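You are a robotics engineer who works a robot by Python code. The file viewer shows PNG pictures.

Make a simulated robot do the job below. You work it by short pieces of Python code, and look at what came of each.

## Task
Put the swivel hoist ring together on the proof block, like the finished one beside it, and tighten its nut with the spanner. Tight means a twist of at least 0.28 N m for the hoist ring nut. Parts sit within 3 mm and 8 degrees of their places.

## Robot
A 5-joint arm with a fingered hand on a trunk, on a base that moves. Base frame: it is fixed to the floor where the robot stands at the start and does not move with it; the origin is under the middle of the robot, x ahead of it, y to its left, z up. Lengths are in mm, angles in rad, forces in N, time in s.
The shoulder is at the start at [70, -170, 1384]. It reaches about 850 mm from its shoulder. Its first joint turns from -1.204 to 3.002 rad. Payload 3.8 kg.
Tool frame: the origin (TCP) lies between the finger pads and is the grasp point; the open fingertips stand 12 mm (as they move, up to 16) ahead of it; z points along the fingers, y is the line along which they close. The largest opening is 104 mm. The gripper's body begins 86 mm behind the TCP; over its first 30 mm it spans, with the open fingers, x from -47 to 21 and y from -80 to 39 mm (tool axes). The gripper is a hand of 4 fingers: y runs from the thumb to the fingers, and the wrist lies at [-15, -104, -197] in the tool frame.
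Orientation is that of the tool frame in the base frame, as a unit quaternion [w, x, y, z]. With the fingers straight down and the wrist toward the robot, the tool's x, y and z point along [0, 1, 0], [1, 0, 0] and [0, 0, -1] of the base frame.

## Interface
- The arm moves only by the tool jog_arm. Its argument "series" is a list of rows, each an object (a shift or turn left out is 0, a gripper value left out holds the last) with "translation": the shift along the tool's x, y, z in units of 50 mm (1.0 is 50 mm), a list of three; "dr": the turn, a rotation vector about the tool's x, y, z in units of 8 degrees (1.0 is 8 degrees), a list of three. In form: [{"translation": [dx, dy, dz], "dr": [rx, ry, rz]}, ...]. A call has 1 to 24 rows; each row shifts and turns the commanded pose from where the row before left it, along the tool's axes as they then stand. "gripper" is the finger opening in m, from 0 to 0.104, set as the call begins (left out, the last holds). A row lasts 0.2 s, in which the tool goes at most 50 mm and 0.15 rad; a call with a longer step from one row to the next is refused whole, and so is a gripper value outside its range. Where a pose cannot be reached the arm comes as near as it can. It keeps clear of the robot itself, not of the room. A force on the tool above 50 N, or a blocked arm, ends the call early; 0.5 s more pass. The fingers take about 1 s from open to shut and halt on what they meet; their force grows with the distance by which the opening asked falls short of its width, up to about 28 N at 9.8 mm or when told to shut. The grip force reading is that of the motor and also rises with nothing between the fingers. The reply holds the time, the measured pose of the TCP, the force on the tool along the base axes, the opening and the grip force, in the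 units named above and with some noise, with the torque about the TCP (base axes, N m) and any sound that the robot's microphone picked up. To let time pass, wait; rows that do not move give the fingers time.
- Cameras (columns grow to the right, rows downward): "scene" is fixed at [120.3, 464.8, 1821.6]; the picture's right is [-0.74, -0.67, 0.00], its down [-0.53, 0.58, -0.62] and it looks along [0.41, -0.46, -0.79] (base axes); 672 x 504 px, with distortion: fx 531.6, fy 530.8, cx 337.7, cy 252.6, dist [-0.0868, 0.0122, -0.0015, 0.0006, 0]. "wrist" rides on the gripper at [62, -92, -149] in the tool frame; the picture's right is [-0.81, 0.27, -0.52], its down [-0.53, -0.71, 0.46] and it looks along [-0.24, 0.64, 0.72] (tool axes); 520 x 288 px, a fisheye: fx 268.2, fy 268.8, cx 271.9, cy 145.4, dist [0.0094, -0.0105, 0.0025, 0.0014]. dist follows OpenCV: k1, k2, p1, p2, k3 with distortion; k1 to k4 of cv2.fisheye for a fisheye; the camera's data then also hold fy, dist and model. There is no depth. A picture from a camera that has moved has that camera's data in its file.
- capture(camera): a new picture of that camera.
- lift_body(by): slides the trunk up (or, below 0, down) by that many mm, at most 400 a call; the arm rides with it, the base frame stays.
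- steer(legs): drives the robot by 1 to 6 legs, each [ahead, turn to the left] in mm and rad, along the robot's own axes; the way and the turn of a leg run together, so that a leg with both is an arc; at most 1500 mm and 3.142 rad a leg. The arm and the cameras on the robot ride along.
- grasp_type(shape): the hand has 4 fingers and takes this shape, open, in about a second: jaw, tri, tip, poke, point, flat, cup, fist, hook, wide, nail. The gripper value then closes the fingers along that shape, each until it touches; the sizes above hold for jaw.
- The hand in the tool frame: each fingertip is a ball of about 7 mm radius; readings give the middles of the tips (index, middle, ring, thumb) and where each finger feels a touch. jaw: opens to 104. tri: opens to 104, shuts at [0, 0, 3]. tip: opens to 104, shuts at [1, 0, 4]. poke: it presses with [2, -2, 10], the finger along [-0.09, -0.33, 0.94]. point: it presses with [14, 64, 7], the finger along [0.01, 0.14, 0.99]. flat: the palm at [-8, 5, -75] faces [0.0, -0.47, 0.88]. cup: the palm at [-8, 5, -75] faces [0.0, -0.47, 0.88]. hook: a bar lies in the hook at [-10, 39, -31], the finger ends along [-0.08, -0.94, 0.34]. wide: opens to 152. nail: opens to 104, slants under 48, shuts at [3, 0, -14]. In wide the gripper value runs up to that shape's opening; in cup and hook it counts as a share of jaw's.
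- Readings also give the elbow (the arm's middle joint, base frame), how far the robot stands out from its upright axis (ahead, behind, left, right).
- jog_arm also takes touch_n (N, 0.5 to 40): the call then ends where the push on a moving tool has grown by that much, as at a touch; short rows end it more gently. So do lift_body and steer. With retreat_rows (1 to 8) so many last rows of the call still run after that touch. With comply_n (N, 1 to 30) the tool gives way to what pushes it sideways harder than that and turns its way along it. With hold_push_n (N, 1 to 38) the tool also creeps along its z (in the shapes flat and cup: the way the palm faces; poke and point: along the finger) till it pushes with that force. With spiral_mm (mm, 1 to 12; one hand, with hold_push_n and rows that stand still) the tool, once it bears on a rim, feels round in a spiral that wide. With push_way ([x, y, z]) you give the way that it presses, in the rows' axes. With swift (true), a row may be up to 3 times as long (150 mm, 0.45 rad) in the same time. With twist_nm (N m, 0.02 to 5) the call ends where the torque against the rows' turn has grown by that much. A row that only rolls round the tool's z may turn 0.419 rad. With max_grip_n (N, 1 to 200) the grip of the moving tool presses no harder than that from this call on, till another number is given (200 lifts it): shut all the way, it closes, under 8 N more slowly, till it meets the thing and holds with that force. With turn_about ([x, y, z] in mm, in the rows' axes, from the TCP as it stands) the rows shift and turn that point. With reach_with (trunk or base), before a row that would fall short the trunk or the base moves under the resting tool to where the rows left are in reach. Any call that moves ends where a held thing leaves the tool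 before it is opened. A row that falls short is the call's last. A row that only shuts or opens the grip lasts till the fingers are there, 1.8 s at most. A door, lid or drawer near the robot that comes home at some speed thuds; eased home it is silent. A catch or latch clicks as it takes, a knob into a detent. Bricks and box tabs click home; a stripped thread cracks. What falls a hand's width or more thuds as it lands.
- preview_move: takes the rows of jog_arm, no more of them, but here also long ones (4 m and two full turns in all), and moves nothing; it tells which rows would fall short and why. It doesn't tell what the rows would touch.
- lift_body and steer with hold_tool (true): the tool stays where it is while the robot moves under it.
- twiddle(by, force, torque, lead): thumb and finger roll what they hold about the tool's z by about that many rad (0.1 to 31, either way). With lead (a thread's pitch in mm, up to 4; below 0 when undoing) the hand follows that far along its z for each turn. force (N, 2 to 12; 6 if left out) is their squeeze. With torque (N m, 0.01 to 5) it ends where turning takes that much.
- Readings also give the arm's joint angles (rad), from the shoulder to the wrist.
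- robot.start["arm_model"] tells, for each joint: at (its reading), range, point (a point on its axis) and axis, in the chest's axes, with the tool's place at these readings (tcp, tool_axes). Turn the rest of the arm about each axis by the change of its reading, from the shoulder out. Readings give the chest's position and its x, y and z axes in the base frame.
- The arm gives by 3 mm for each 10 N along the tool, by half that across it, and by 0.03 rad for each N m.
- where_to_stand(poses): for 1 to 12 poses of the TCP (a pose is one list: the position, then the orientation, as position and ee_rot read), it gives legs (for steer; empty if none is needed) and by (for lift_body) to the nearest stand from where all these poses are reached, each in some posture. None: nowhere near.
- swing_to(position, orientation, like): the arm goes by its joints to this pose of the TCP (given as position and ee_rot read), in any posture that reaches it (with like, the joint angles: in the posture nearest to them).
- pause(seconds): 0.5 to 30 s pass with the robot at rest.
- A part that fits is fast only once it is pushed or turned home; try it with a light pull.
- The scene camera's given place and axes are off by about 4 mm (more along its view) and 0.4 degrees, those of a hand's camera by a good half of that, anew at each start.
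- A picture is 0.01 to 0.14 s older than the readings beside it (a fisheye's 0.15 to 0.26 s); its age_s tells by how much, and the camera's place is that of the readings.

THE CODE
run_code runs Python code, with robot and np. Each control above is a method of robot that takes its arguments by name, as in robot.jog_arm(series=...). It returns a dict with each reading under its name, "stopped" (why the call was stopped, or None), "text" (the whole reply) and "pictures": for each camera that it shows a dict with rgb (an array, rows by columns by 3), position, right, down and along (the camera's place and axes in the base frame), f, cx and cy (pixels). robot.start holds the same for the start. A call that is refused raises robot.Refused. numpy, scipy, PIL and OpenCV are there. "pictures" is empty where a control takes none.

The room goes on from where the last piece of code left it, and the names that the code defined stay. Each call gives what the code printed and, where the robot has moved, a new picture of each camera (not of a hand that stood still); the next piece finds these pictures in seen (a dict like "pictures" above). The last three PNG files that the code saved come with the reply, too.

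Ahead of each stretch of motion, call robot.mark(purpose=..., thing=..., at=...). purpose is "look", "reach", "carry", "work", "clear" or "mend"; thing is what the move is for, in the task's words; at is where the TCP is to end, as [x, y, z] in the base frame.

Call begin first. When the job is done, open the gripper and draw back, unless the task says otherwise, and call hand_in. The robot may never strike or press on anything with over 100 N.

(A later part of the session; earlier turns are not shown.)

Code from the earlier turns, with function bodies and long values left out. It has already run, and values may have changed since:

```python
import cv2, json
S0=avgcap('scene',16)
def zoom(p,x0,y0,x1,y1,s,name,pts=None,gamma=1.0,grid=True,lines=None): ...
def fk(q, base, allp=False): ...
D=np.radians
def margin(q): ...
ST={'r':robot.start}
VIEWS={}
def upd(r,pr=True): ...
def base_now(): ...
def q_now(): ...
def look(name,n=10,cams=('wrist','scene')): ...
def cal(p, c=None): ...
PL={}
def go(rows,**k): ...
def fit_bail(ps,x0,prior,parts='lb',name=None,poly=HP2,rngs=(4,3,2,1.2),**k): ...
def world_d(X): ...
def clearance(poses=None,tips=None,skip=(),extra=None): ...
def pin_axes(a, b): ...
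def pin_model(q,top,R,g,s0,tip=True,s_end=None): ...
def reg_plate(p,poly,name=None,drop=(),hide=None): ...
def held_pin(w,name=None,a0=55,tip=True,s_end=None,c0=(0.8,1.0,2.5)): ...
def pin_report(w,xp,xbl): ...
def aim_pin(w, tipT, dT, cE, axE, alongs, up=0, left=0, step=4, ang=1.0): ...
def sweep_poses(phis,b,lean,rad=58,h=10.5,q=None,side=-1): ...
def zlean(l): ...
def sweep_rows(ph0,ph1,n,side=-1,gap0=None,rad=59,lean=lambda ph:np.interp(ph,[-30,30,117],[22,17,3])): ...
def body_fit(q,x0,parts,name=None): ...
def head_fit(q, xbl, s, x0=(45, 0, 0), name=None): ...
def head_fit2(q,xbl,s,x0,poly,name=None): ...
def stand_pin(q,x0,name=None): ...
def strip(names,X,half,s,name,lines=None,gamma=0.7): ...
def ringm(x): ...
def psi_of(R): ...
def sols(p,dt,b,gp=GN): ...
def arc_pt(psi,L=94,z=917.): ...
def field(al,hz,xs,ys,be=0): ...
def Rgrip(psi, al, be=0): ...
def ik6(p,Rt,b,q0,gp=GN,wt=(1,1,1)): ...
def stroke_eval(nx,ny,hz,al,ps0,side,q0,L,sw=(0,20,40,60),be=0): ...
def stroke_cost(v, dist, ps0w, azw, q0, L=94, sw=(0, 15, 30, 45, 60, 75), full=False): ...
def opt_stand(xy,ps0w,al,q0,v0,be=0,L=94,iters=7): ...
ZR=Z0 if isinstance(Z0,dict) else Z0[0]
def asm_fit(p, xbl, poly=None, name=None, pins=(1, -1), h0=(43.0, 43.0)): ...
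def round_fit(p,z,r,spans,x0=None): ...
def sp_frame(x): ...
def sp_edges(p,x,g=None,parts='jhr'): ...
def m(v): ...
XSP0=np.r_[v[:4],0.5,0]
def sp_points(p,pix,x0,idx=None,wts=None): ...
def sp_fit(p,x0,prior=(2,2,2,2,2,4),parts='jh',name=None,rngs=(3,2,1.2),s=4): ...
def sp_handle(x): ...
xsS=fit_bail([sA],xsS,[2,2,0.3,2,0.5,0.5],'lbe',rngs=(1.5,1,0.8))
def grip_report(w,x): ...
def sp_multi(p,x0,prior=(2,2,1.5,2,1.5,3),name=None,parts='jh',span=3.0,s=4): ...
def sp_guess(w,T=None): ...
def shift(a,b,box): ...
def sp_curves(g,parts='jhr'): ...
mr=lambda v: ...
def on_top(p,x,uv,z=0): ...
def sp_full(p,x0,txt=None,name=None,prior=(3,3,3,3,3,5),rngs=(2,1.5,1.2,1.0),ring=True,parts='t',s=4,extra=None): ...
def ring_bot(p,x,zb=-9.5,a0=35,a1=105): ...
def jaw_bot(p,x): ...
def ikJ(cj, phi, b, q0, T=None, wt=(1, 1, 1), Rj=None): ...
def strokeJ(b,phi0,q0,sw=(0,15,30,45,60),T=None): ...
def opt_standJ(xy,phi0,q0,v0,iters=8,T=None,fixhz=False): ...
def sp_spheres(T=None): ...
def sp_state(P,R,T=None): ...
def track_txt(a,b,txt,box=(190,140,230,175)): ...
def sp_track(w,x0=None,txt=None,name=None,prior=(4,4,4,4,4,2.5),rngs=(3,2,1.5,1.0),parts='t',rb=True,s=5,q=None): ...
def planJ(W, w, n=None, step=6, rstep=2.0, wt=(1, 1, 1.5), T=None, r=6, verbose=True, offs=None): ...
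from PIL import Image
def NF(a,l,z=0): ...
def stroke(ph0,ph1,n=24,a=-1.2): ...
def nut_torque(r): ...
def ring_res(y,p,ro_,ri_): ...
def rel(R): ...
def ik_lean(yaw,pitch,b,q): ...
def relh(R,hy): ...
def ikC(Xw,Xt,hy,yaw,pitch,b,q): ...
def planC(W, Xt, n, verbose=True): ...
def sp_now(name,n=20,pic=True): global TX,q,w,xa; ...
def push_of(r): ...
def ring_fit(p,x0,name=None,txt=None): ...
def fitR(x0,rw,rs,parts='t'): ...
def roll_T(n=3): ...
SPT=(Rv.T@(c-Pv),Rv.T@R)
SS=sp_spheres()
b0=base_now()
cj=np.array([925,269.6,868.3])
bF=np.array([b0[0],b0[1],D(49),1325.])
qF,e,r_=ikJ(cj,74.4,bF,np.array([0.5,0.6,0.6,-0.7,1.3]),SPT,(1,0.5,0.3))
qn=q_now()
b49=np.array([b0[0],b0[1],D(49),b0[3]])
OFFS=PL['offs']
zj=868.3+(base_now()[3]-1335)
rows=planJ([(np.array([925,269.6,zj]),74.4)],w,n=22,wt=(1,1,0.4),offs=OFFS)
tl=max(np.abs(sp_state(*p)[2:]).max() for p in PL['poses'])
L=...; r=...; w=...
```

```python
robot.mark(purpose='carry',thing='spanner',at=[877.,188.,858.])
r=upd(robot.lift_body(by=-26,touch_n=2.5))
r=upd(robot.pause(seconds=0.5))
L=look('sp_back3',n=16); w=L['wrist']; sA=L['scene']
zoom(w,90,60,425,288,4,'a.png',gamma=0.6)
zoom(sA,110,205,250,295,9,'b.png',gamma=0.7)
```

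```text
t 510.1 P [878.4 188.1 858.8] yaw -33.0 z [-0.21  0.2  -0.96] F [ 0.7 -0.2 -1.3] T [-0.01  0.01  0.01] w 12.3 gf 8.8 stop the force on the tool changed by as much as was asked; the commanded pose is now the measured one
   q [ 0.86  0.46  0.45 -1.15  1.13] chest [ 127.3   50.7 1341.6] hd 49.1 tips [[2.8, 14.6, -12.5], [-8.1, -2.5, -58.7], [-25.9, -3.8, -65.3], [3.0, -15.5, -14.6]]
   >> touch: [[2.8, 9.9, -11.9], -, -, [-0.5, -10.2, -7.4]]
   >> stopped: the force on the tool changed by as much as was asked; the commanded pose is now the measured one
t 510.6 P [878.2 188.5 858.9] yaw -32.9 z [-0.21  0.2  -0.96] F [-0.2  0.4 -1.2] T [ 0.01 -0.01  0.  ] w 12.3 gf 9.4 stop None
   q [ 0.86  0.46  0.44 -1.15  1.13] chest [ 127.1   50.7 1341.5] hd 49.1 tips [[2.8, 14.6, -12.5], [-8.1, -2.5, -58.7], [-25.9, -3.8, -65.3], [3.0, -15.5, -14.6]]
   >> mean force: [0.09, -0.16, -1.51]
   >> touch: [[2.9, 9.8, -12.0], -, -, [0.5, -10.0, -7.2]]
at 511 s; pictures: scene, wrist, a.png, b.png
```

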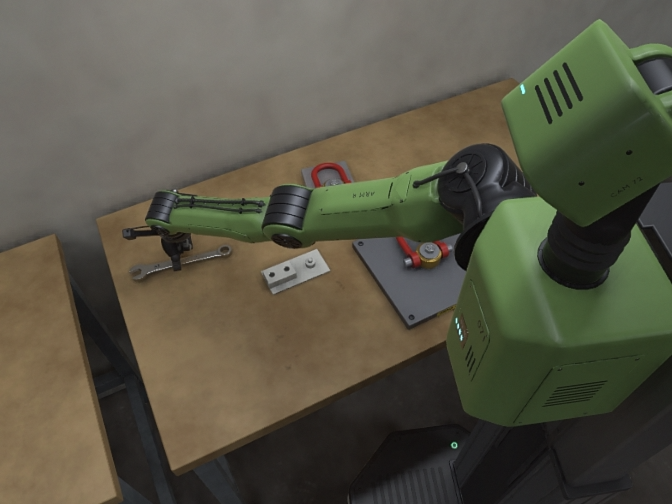

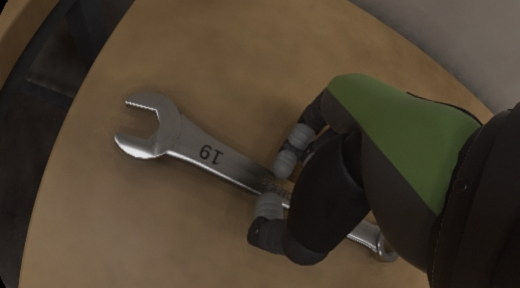

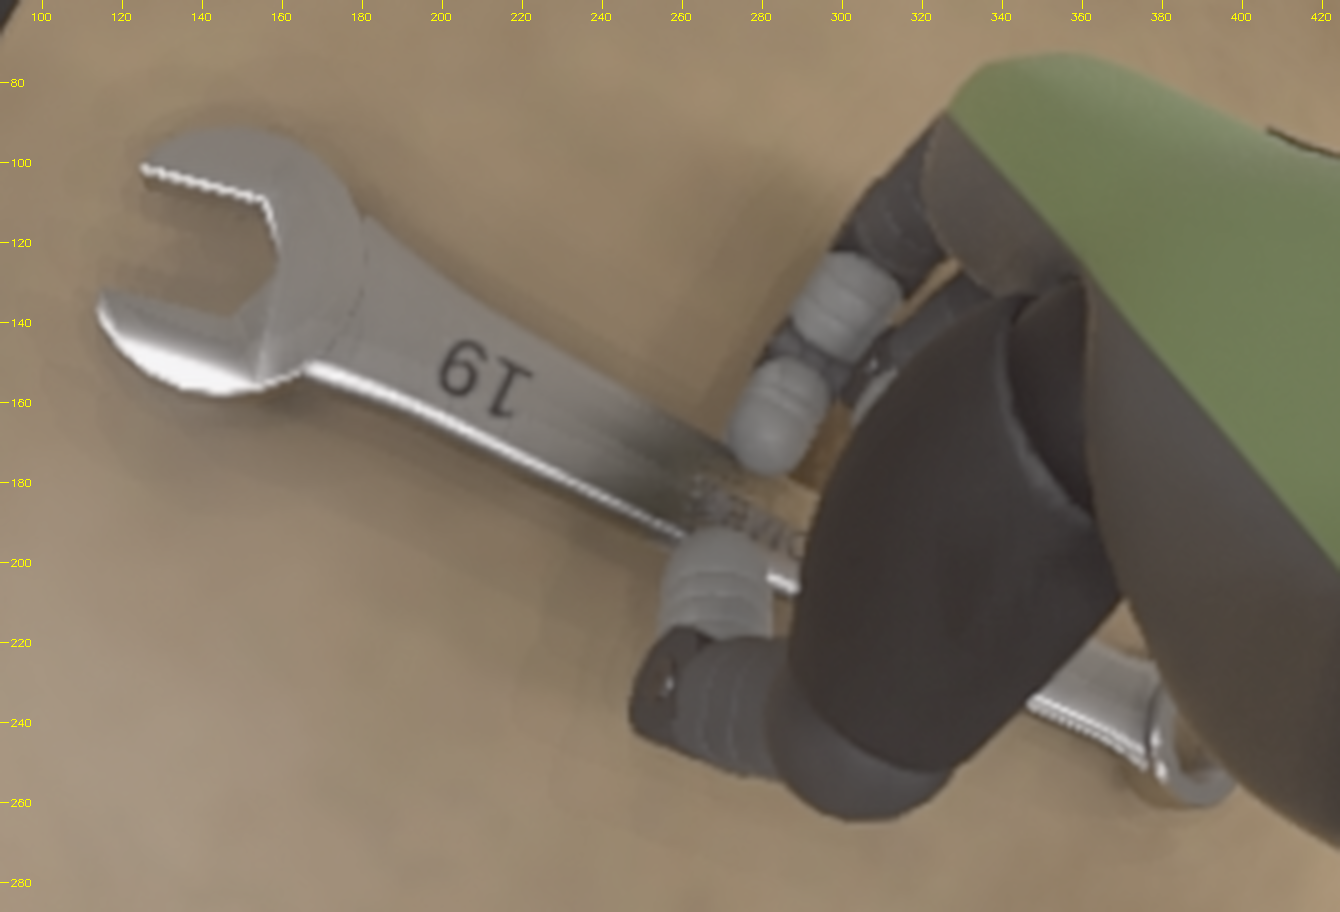

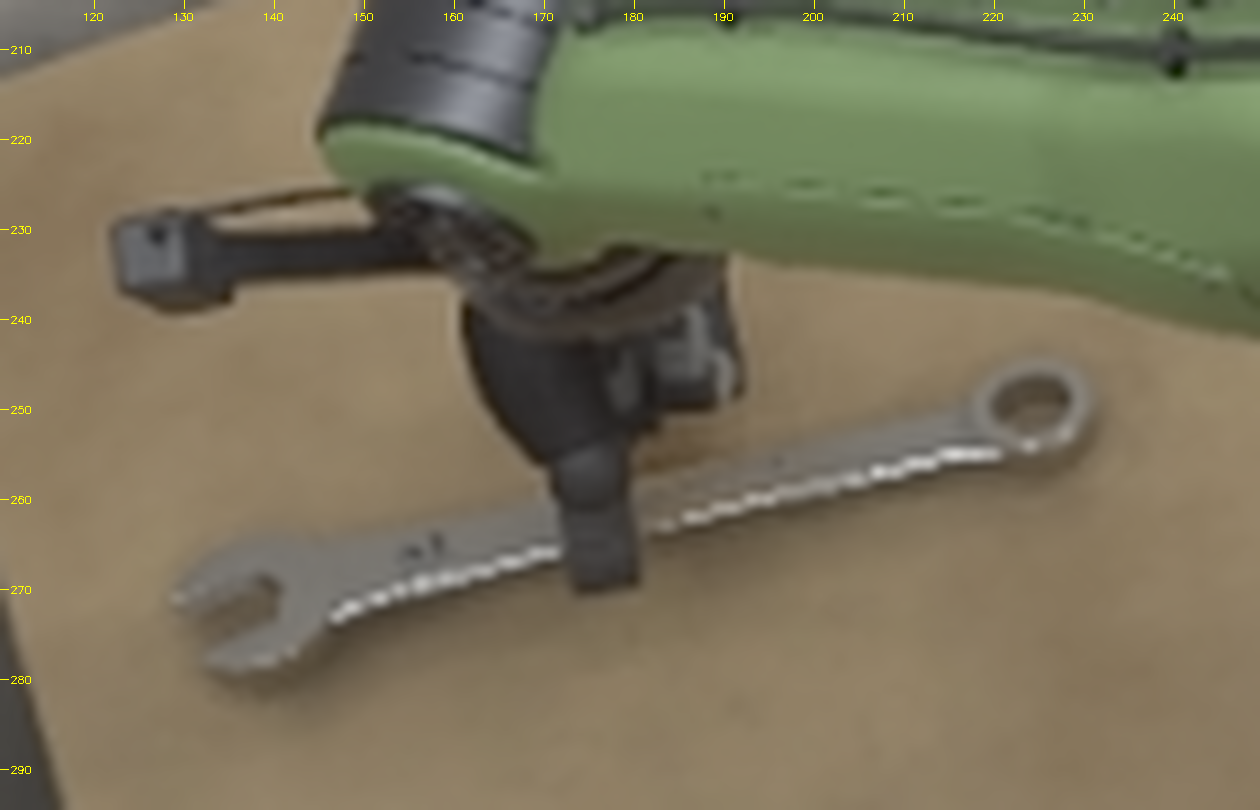

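```python
robot.mark(purpose='clear',thing='spanner',at=[878.,188.,1000.])
r=go([ZR]*3,gripper=0.030)
L=look('sp_rel',n=6,cams=('wrist',)); zoom(L['wrist'],90,60,425,288,4,'a.png',gamma=0.6)
print(r['touch'],r['grip_width'])
if r['grip_width']>26:
    r=upd(robot.lift_body(by=140))
    r=upd(robot.pause(seconds=0.5))
L=look('sp_done',n=40); w=L['wrist']; sA=L['scene']; sc=cal(sA)
zoom(sA,380,205,470,285,14,'b.png',gamma=0.8)
xs2=fit_bail([sc],xsS,prior=[2,2,0.5,3,1,1]); print(xs2); print(asm_fit(sc,xs2,name='c.png'))
```

```text
t 512.5 P [878.2 188.1 861.2] yaw -32.9 z [-0.21  0.2  -0.96] F [-1. -1.  2.] T [-0.08 -0.03 -0.03] w 31.6 gf 0.0 stop None
   q [ 0.86  0.46  0.45 -1.15  1.13] chest [ 125.2   50.8 1341. ] hd 49.1 tips [[1.9, 22.4, -14.6], [-7.9, -4.0, -48.0], [-25.2, -7.3, -55.0], [1.4, -23.4, -15.0]]
   >> mean force: [0.09, 0.11, 0.55]
   >> touch: [[4.9, 27.6, -6.6], -, -, -]
   >> joints allow a turn about the tool's z of: [0.0, 0.0]
[[4.9, 27.6, -6.6], None, None, None] 31.6
t 514.7 P [876.7 187.4 999.6] yaw -32.9 z [-0.21  0.21 -0.95] F [-0.4  0.5 -0.9] T [ 0.   -0.03  0.  ] w 30.1 gf 0.0 stop None
   q [ 0.86  0.46  0.44 -1.15  1.13] chest [ 125.4   50.7 1480.5] hd 49.1 tips [[2.6, 22.1, -13.4], [-7.9, -4.0, -48.0], [-25.2, -7.3, -55.0], [1.4, -23.4, -15.0]]
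t 515.2 P [877.3 188.6 999.9] yaw -32.9 z [-0.21  0.21 -0.95] F [ 0.1 -0.1  0.1] T [ 0.01 -0.01  0.01] w 30.1 gf 0.1 stop None
   q [ 0.86  0.46  0.44 -1.15  1.13] chest [ 125.1   50.7 1480.6] hd 49.1 tips [[2.6, 22.1, -13.4], [-7.9, -4.0, -48.0], [-25.2, -7.3, -55.0], [1.4, -23.4, -15.0]]
   >> mean force: [-0.01, -0.2, 0.09]
fit [ 461.43 -190.58  897.91  -25.84    5.12    0.28] rms 0.47 px n 56
[ 461.43 -190.58  897.91  -25.84    5.12    0.28]
fit [44.82 42.53] rms 0.22 px n 29
[44.82 42.53]
at 515 s; pictures: scene, wrist, a.png, b.png, c.png
```

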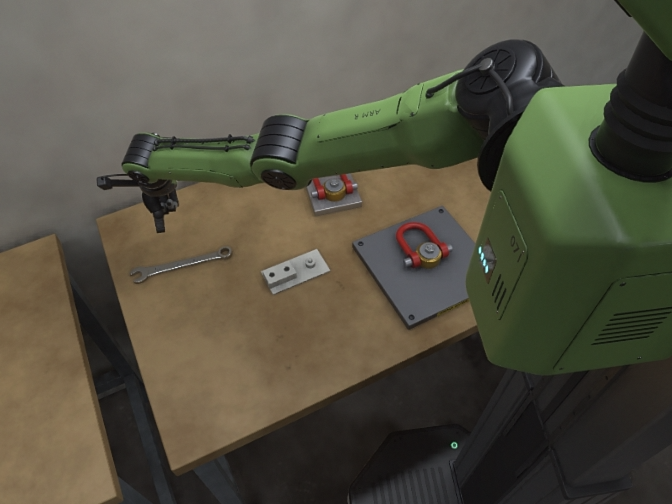

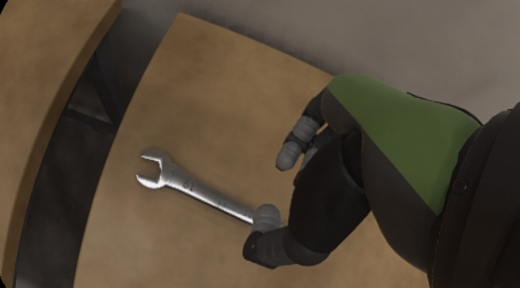

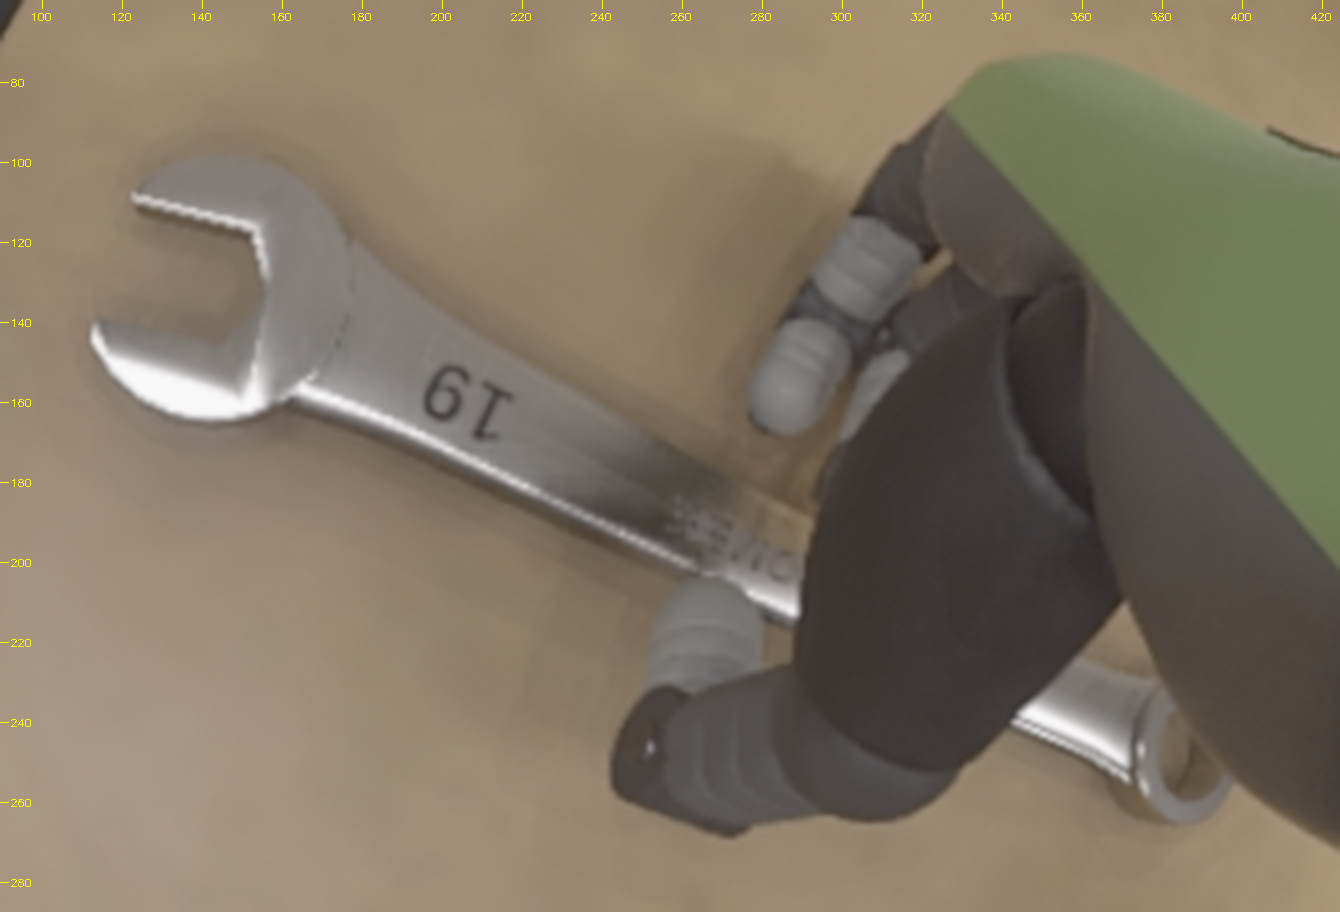

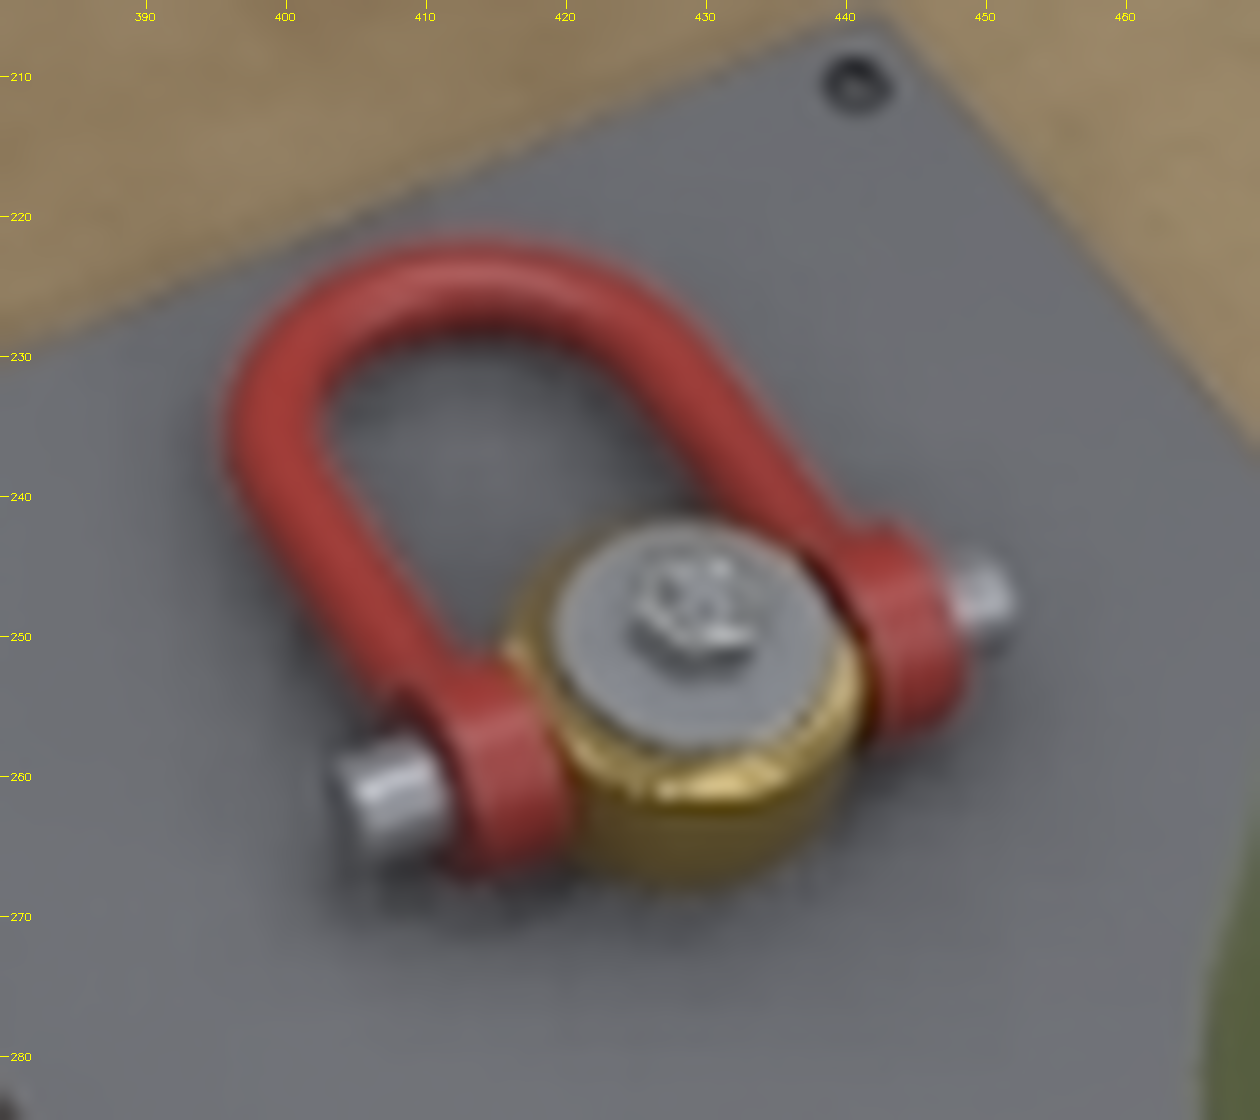

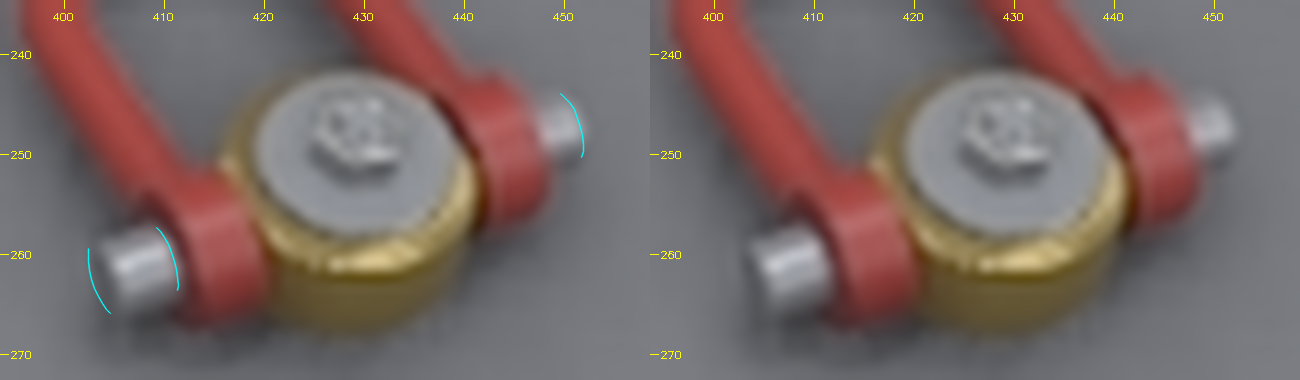

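```python
for k in ('sp_carry_s','sp_near2','sp_near3','sp_t1b','sp_o4b','sp_o8','sp_off4','sp_back2','sp_done'):
    v=VIEWS[k]; v=v['scene'] if 'scene' in v else v
    try: print(k,asm_fit(cal(v),xsS,h0=(44.,42.6),pins=(1,)))
    except Exception as ex: print(k,ex)
xe=sp_multi(sc,XSP0,prior=(4,4,0.5,3,0.5,0.5),parts='jhr',name='a.png',s=9); print('spanner now',xe,'was',XSP0)
A=S0['f32'] if 'f32' in S0 else S0['rgb'].astype(np.float32)
Image.fromarray(np.vstack([cv2.resize(np.clip(X[150:335,90:480],0,255).astype(np.uint8),None,fx=3.5,fy=3.5,interpolation=cv2.INTER_LANCZOS4) for X in (A,sA['f32'])])).save('b.png')
```

```text
fit [44.1 42.6] rms 0.08 px n 16
sp_carry_s [44.1 42.6]
fit [44.2 42.6] rms 0.19 px n 16
sp_near2 [44.2 42.6]
fit [44.41 42.6 ] rms 0.14 px n 16
sp_near3 [44.41 42.6 ]
fit [44.41 42.6 ] rms 0.11 px n 16
sp_t1b [44.41 42.6 ]
fit [44.5 42.6] rms 0.15 px n 17
sp_o4b [44.5 42.6]
fit [44.53 42.6 ] rms 0.18 px n 18
sp_o8 [44.53 42.6 ]
fit [44.54 42.6 ] rms 0.12 px n 17
sp_off4 [44.54 42.6 ]
fit [44.44 42.6 ] rms 0.16 px n 17
sp_back2 [44.44 42.6 ]
fit [44.51 42.6 ] rms 0.12 px n 17
sp_done [44.51 42.6 ]
scores [5.7, 5.6, 5.6, 5.6, 5.6] [926.51 267.85 868.03  73.6    0.45  -0.02]
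spanner now [926.51 267.85 868.03  73.6    0.45  -0.02] was [925.   269.61 868.02  74.42   0.5    0.  ]
at 515 s; pictures: a.png, b.png
```

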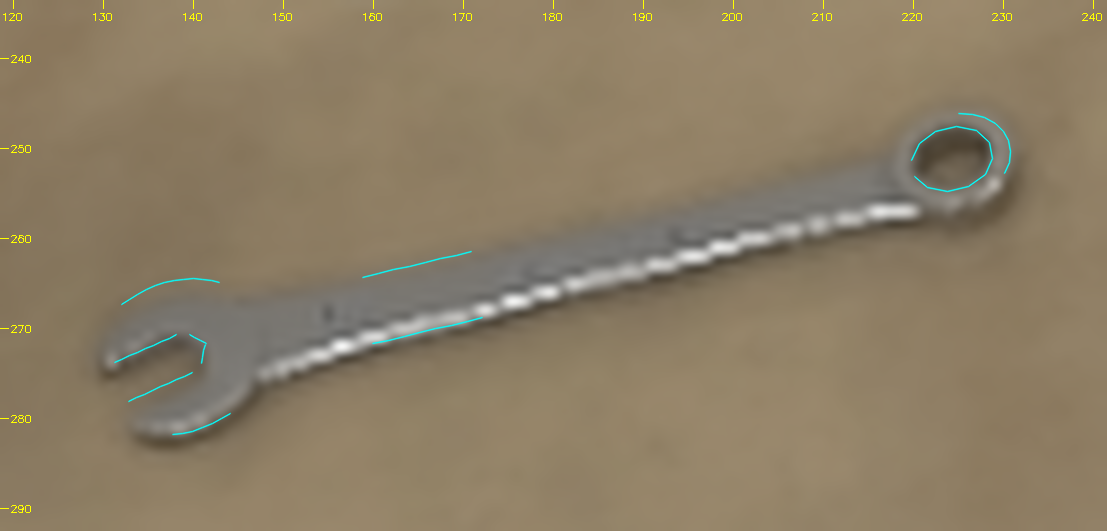

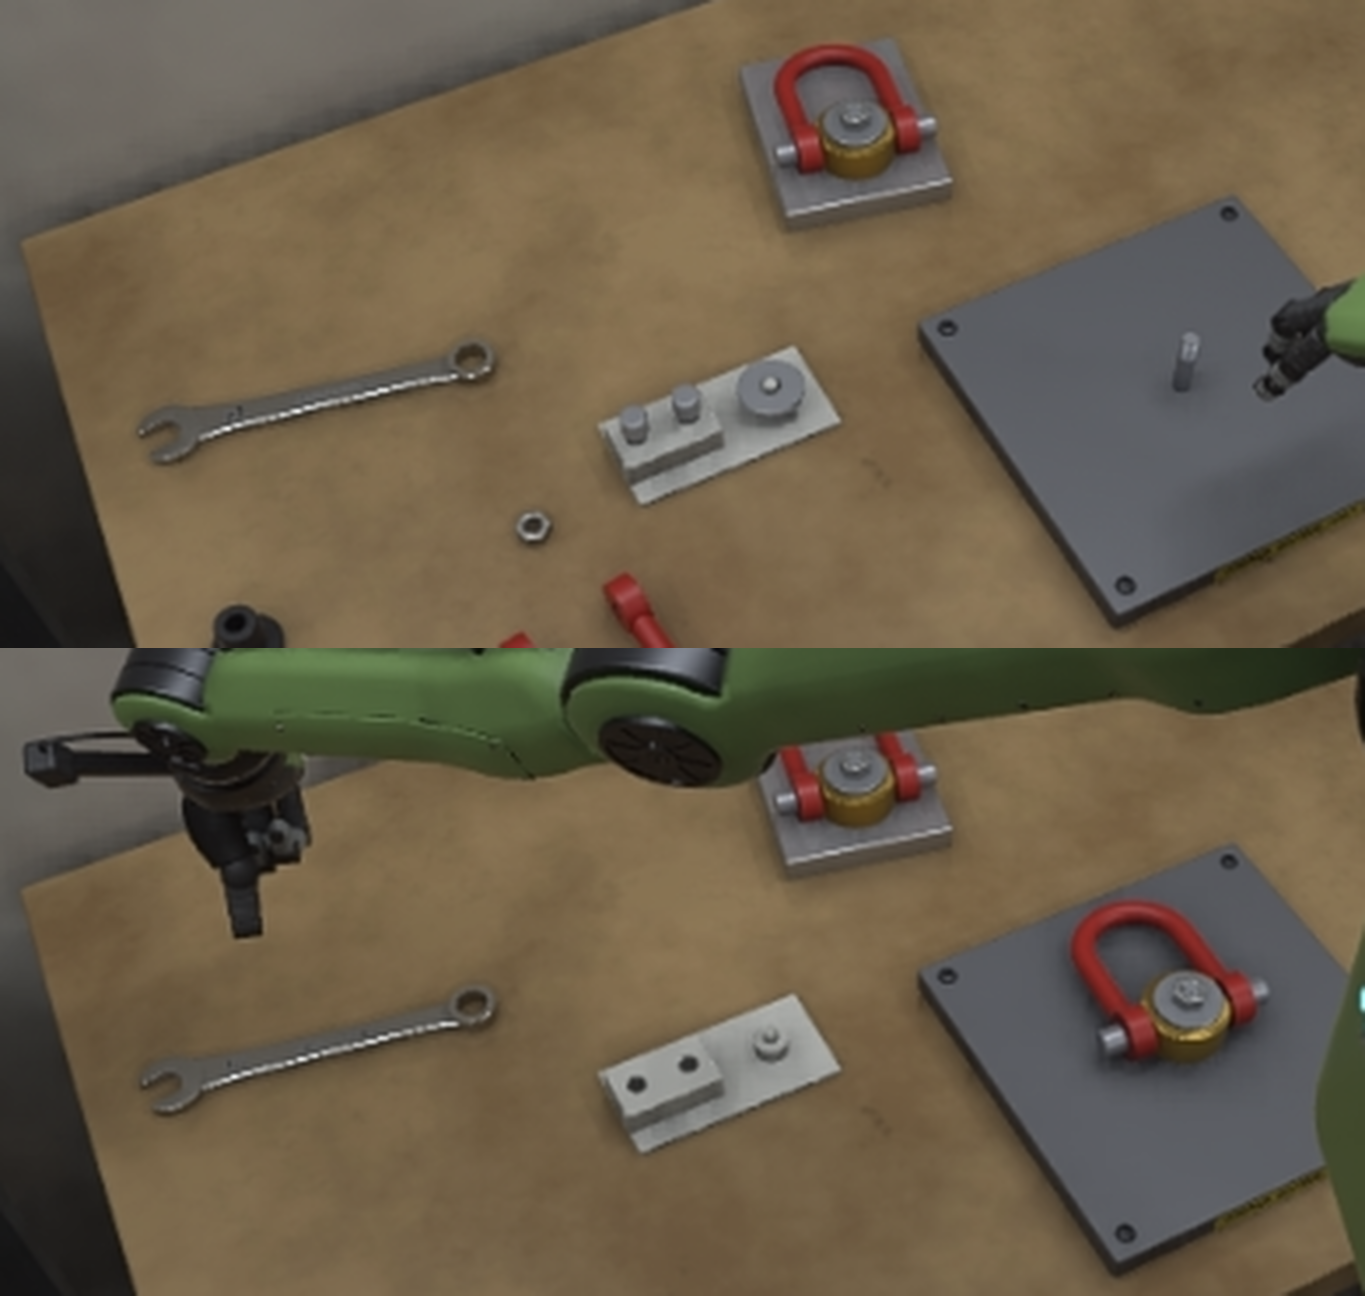

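Request:
hand_in()

```text
Handed in.
```

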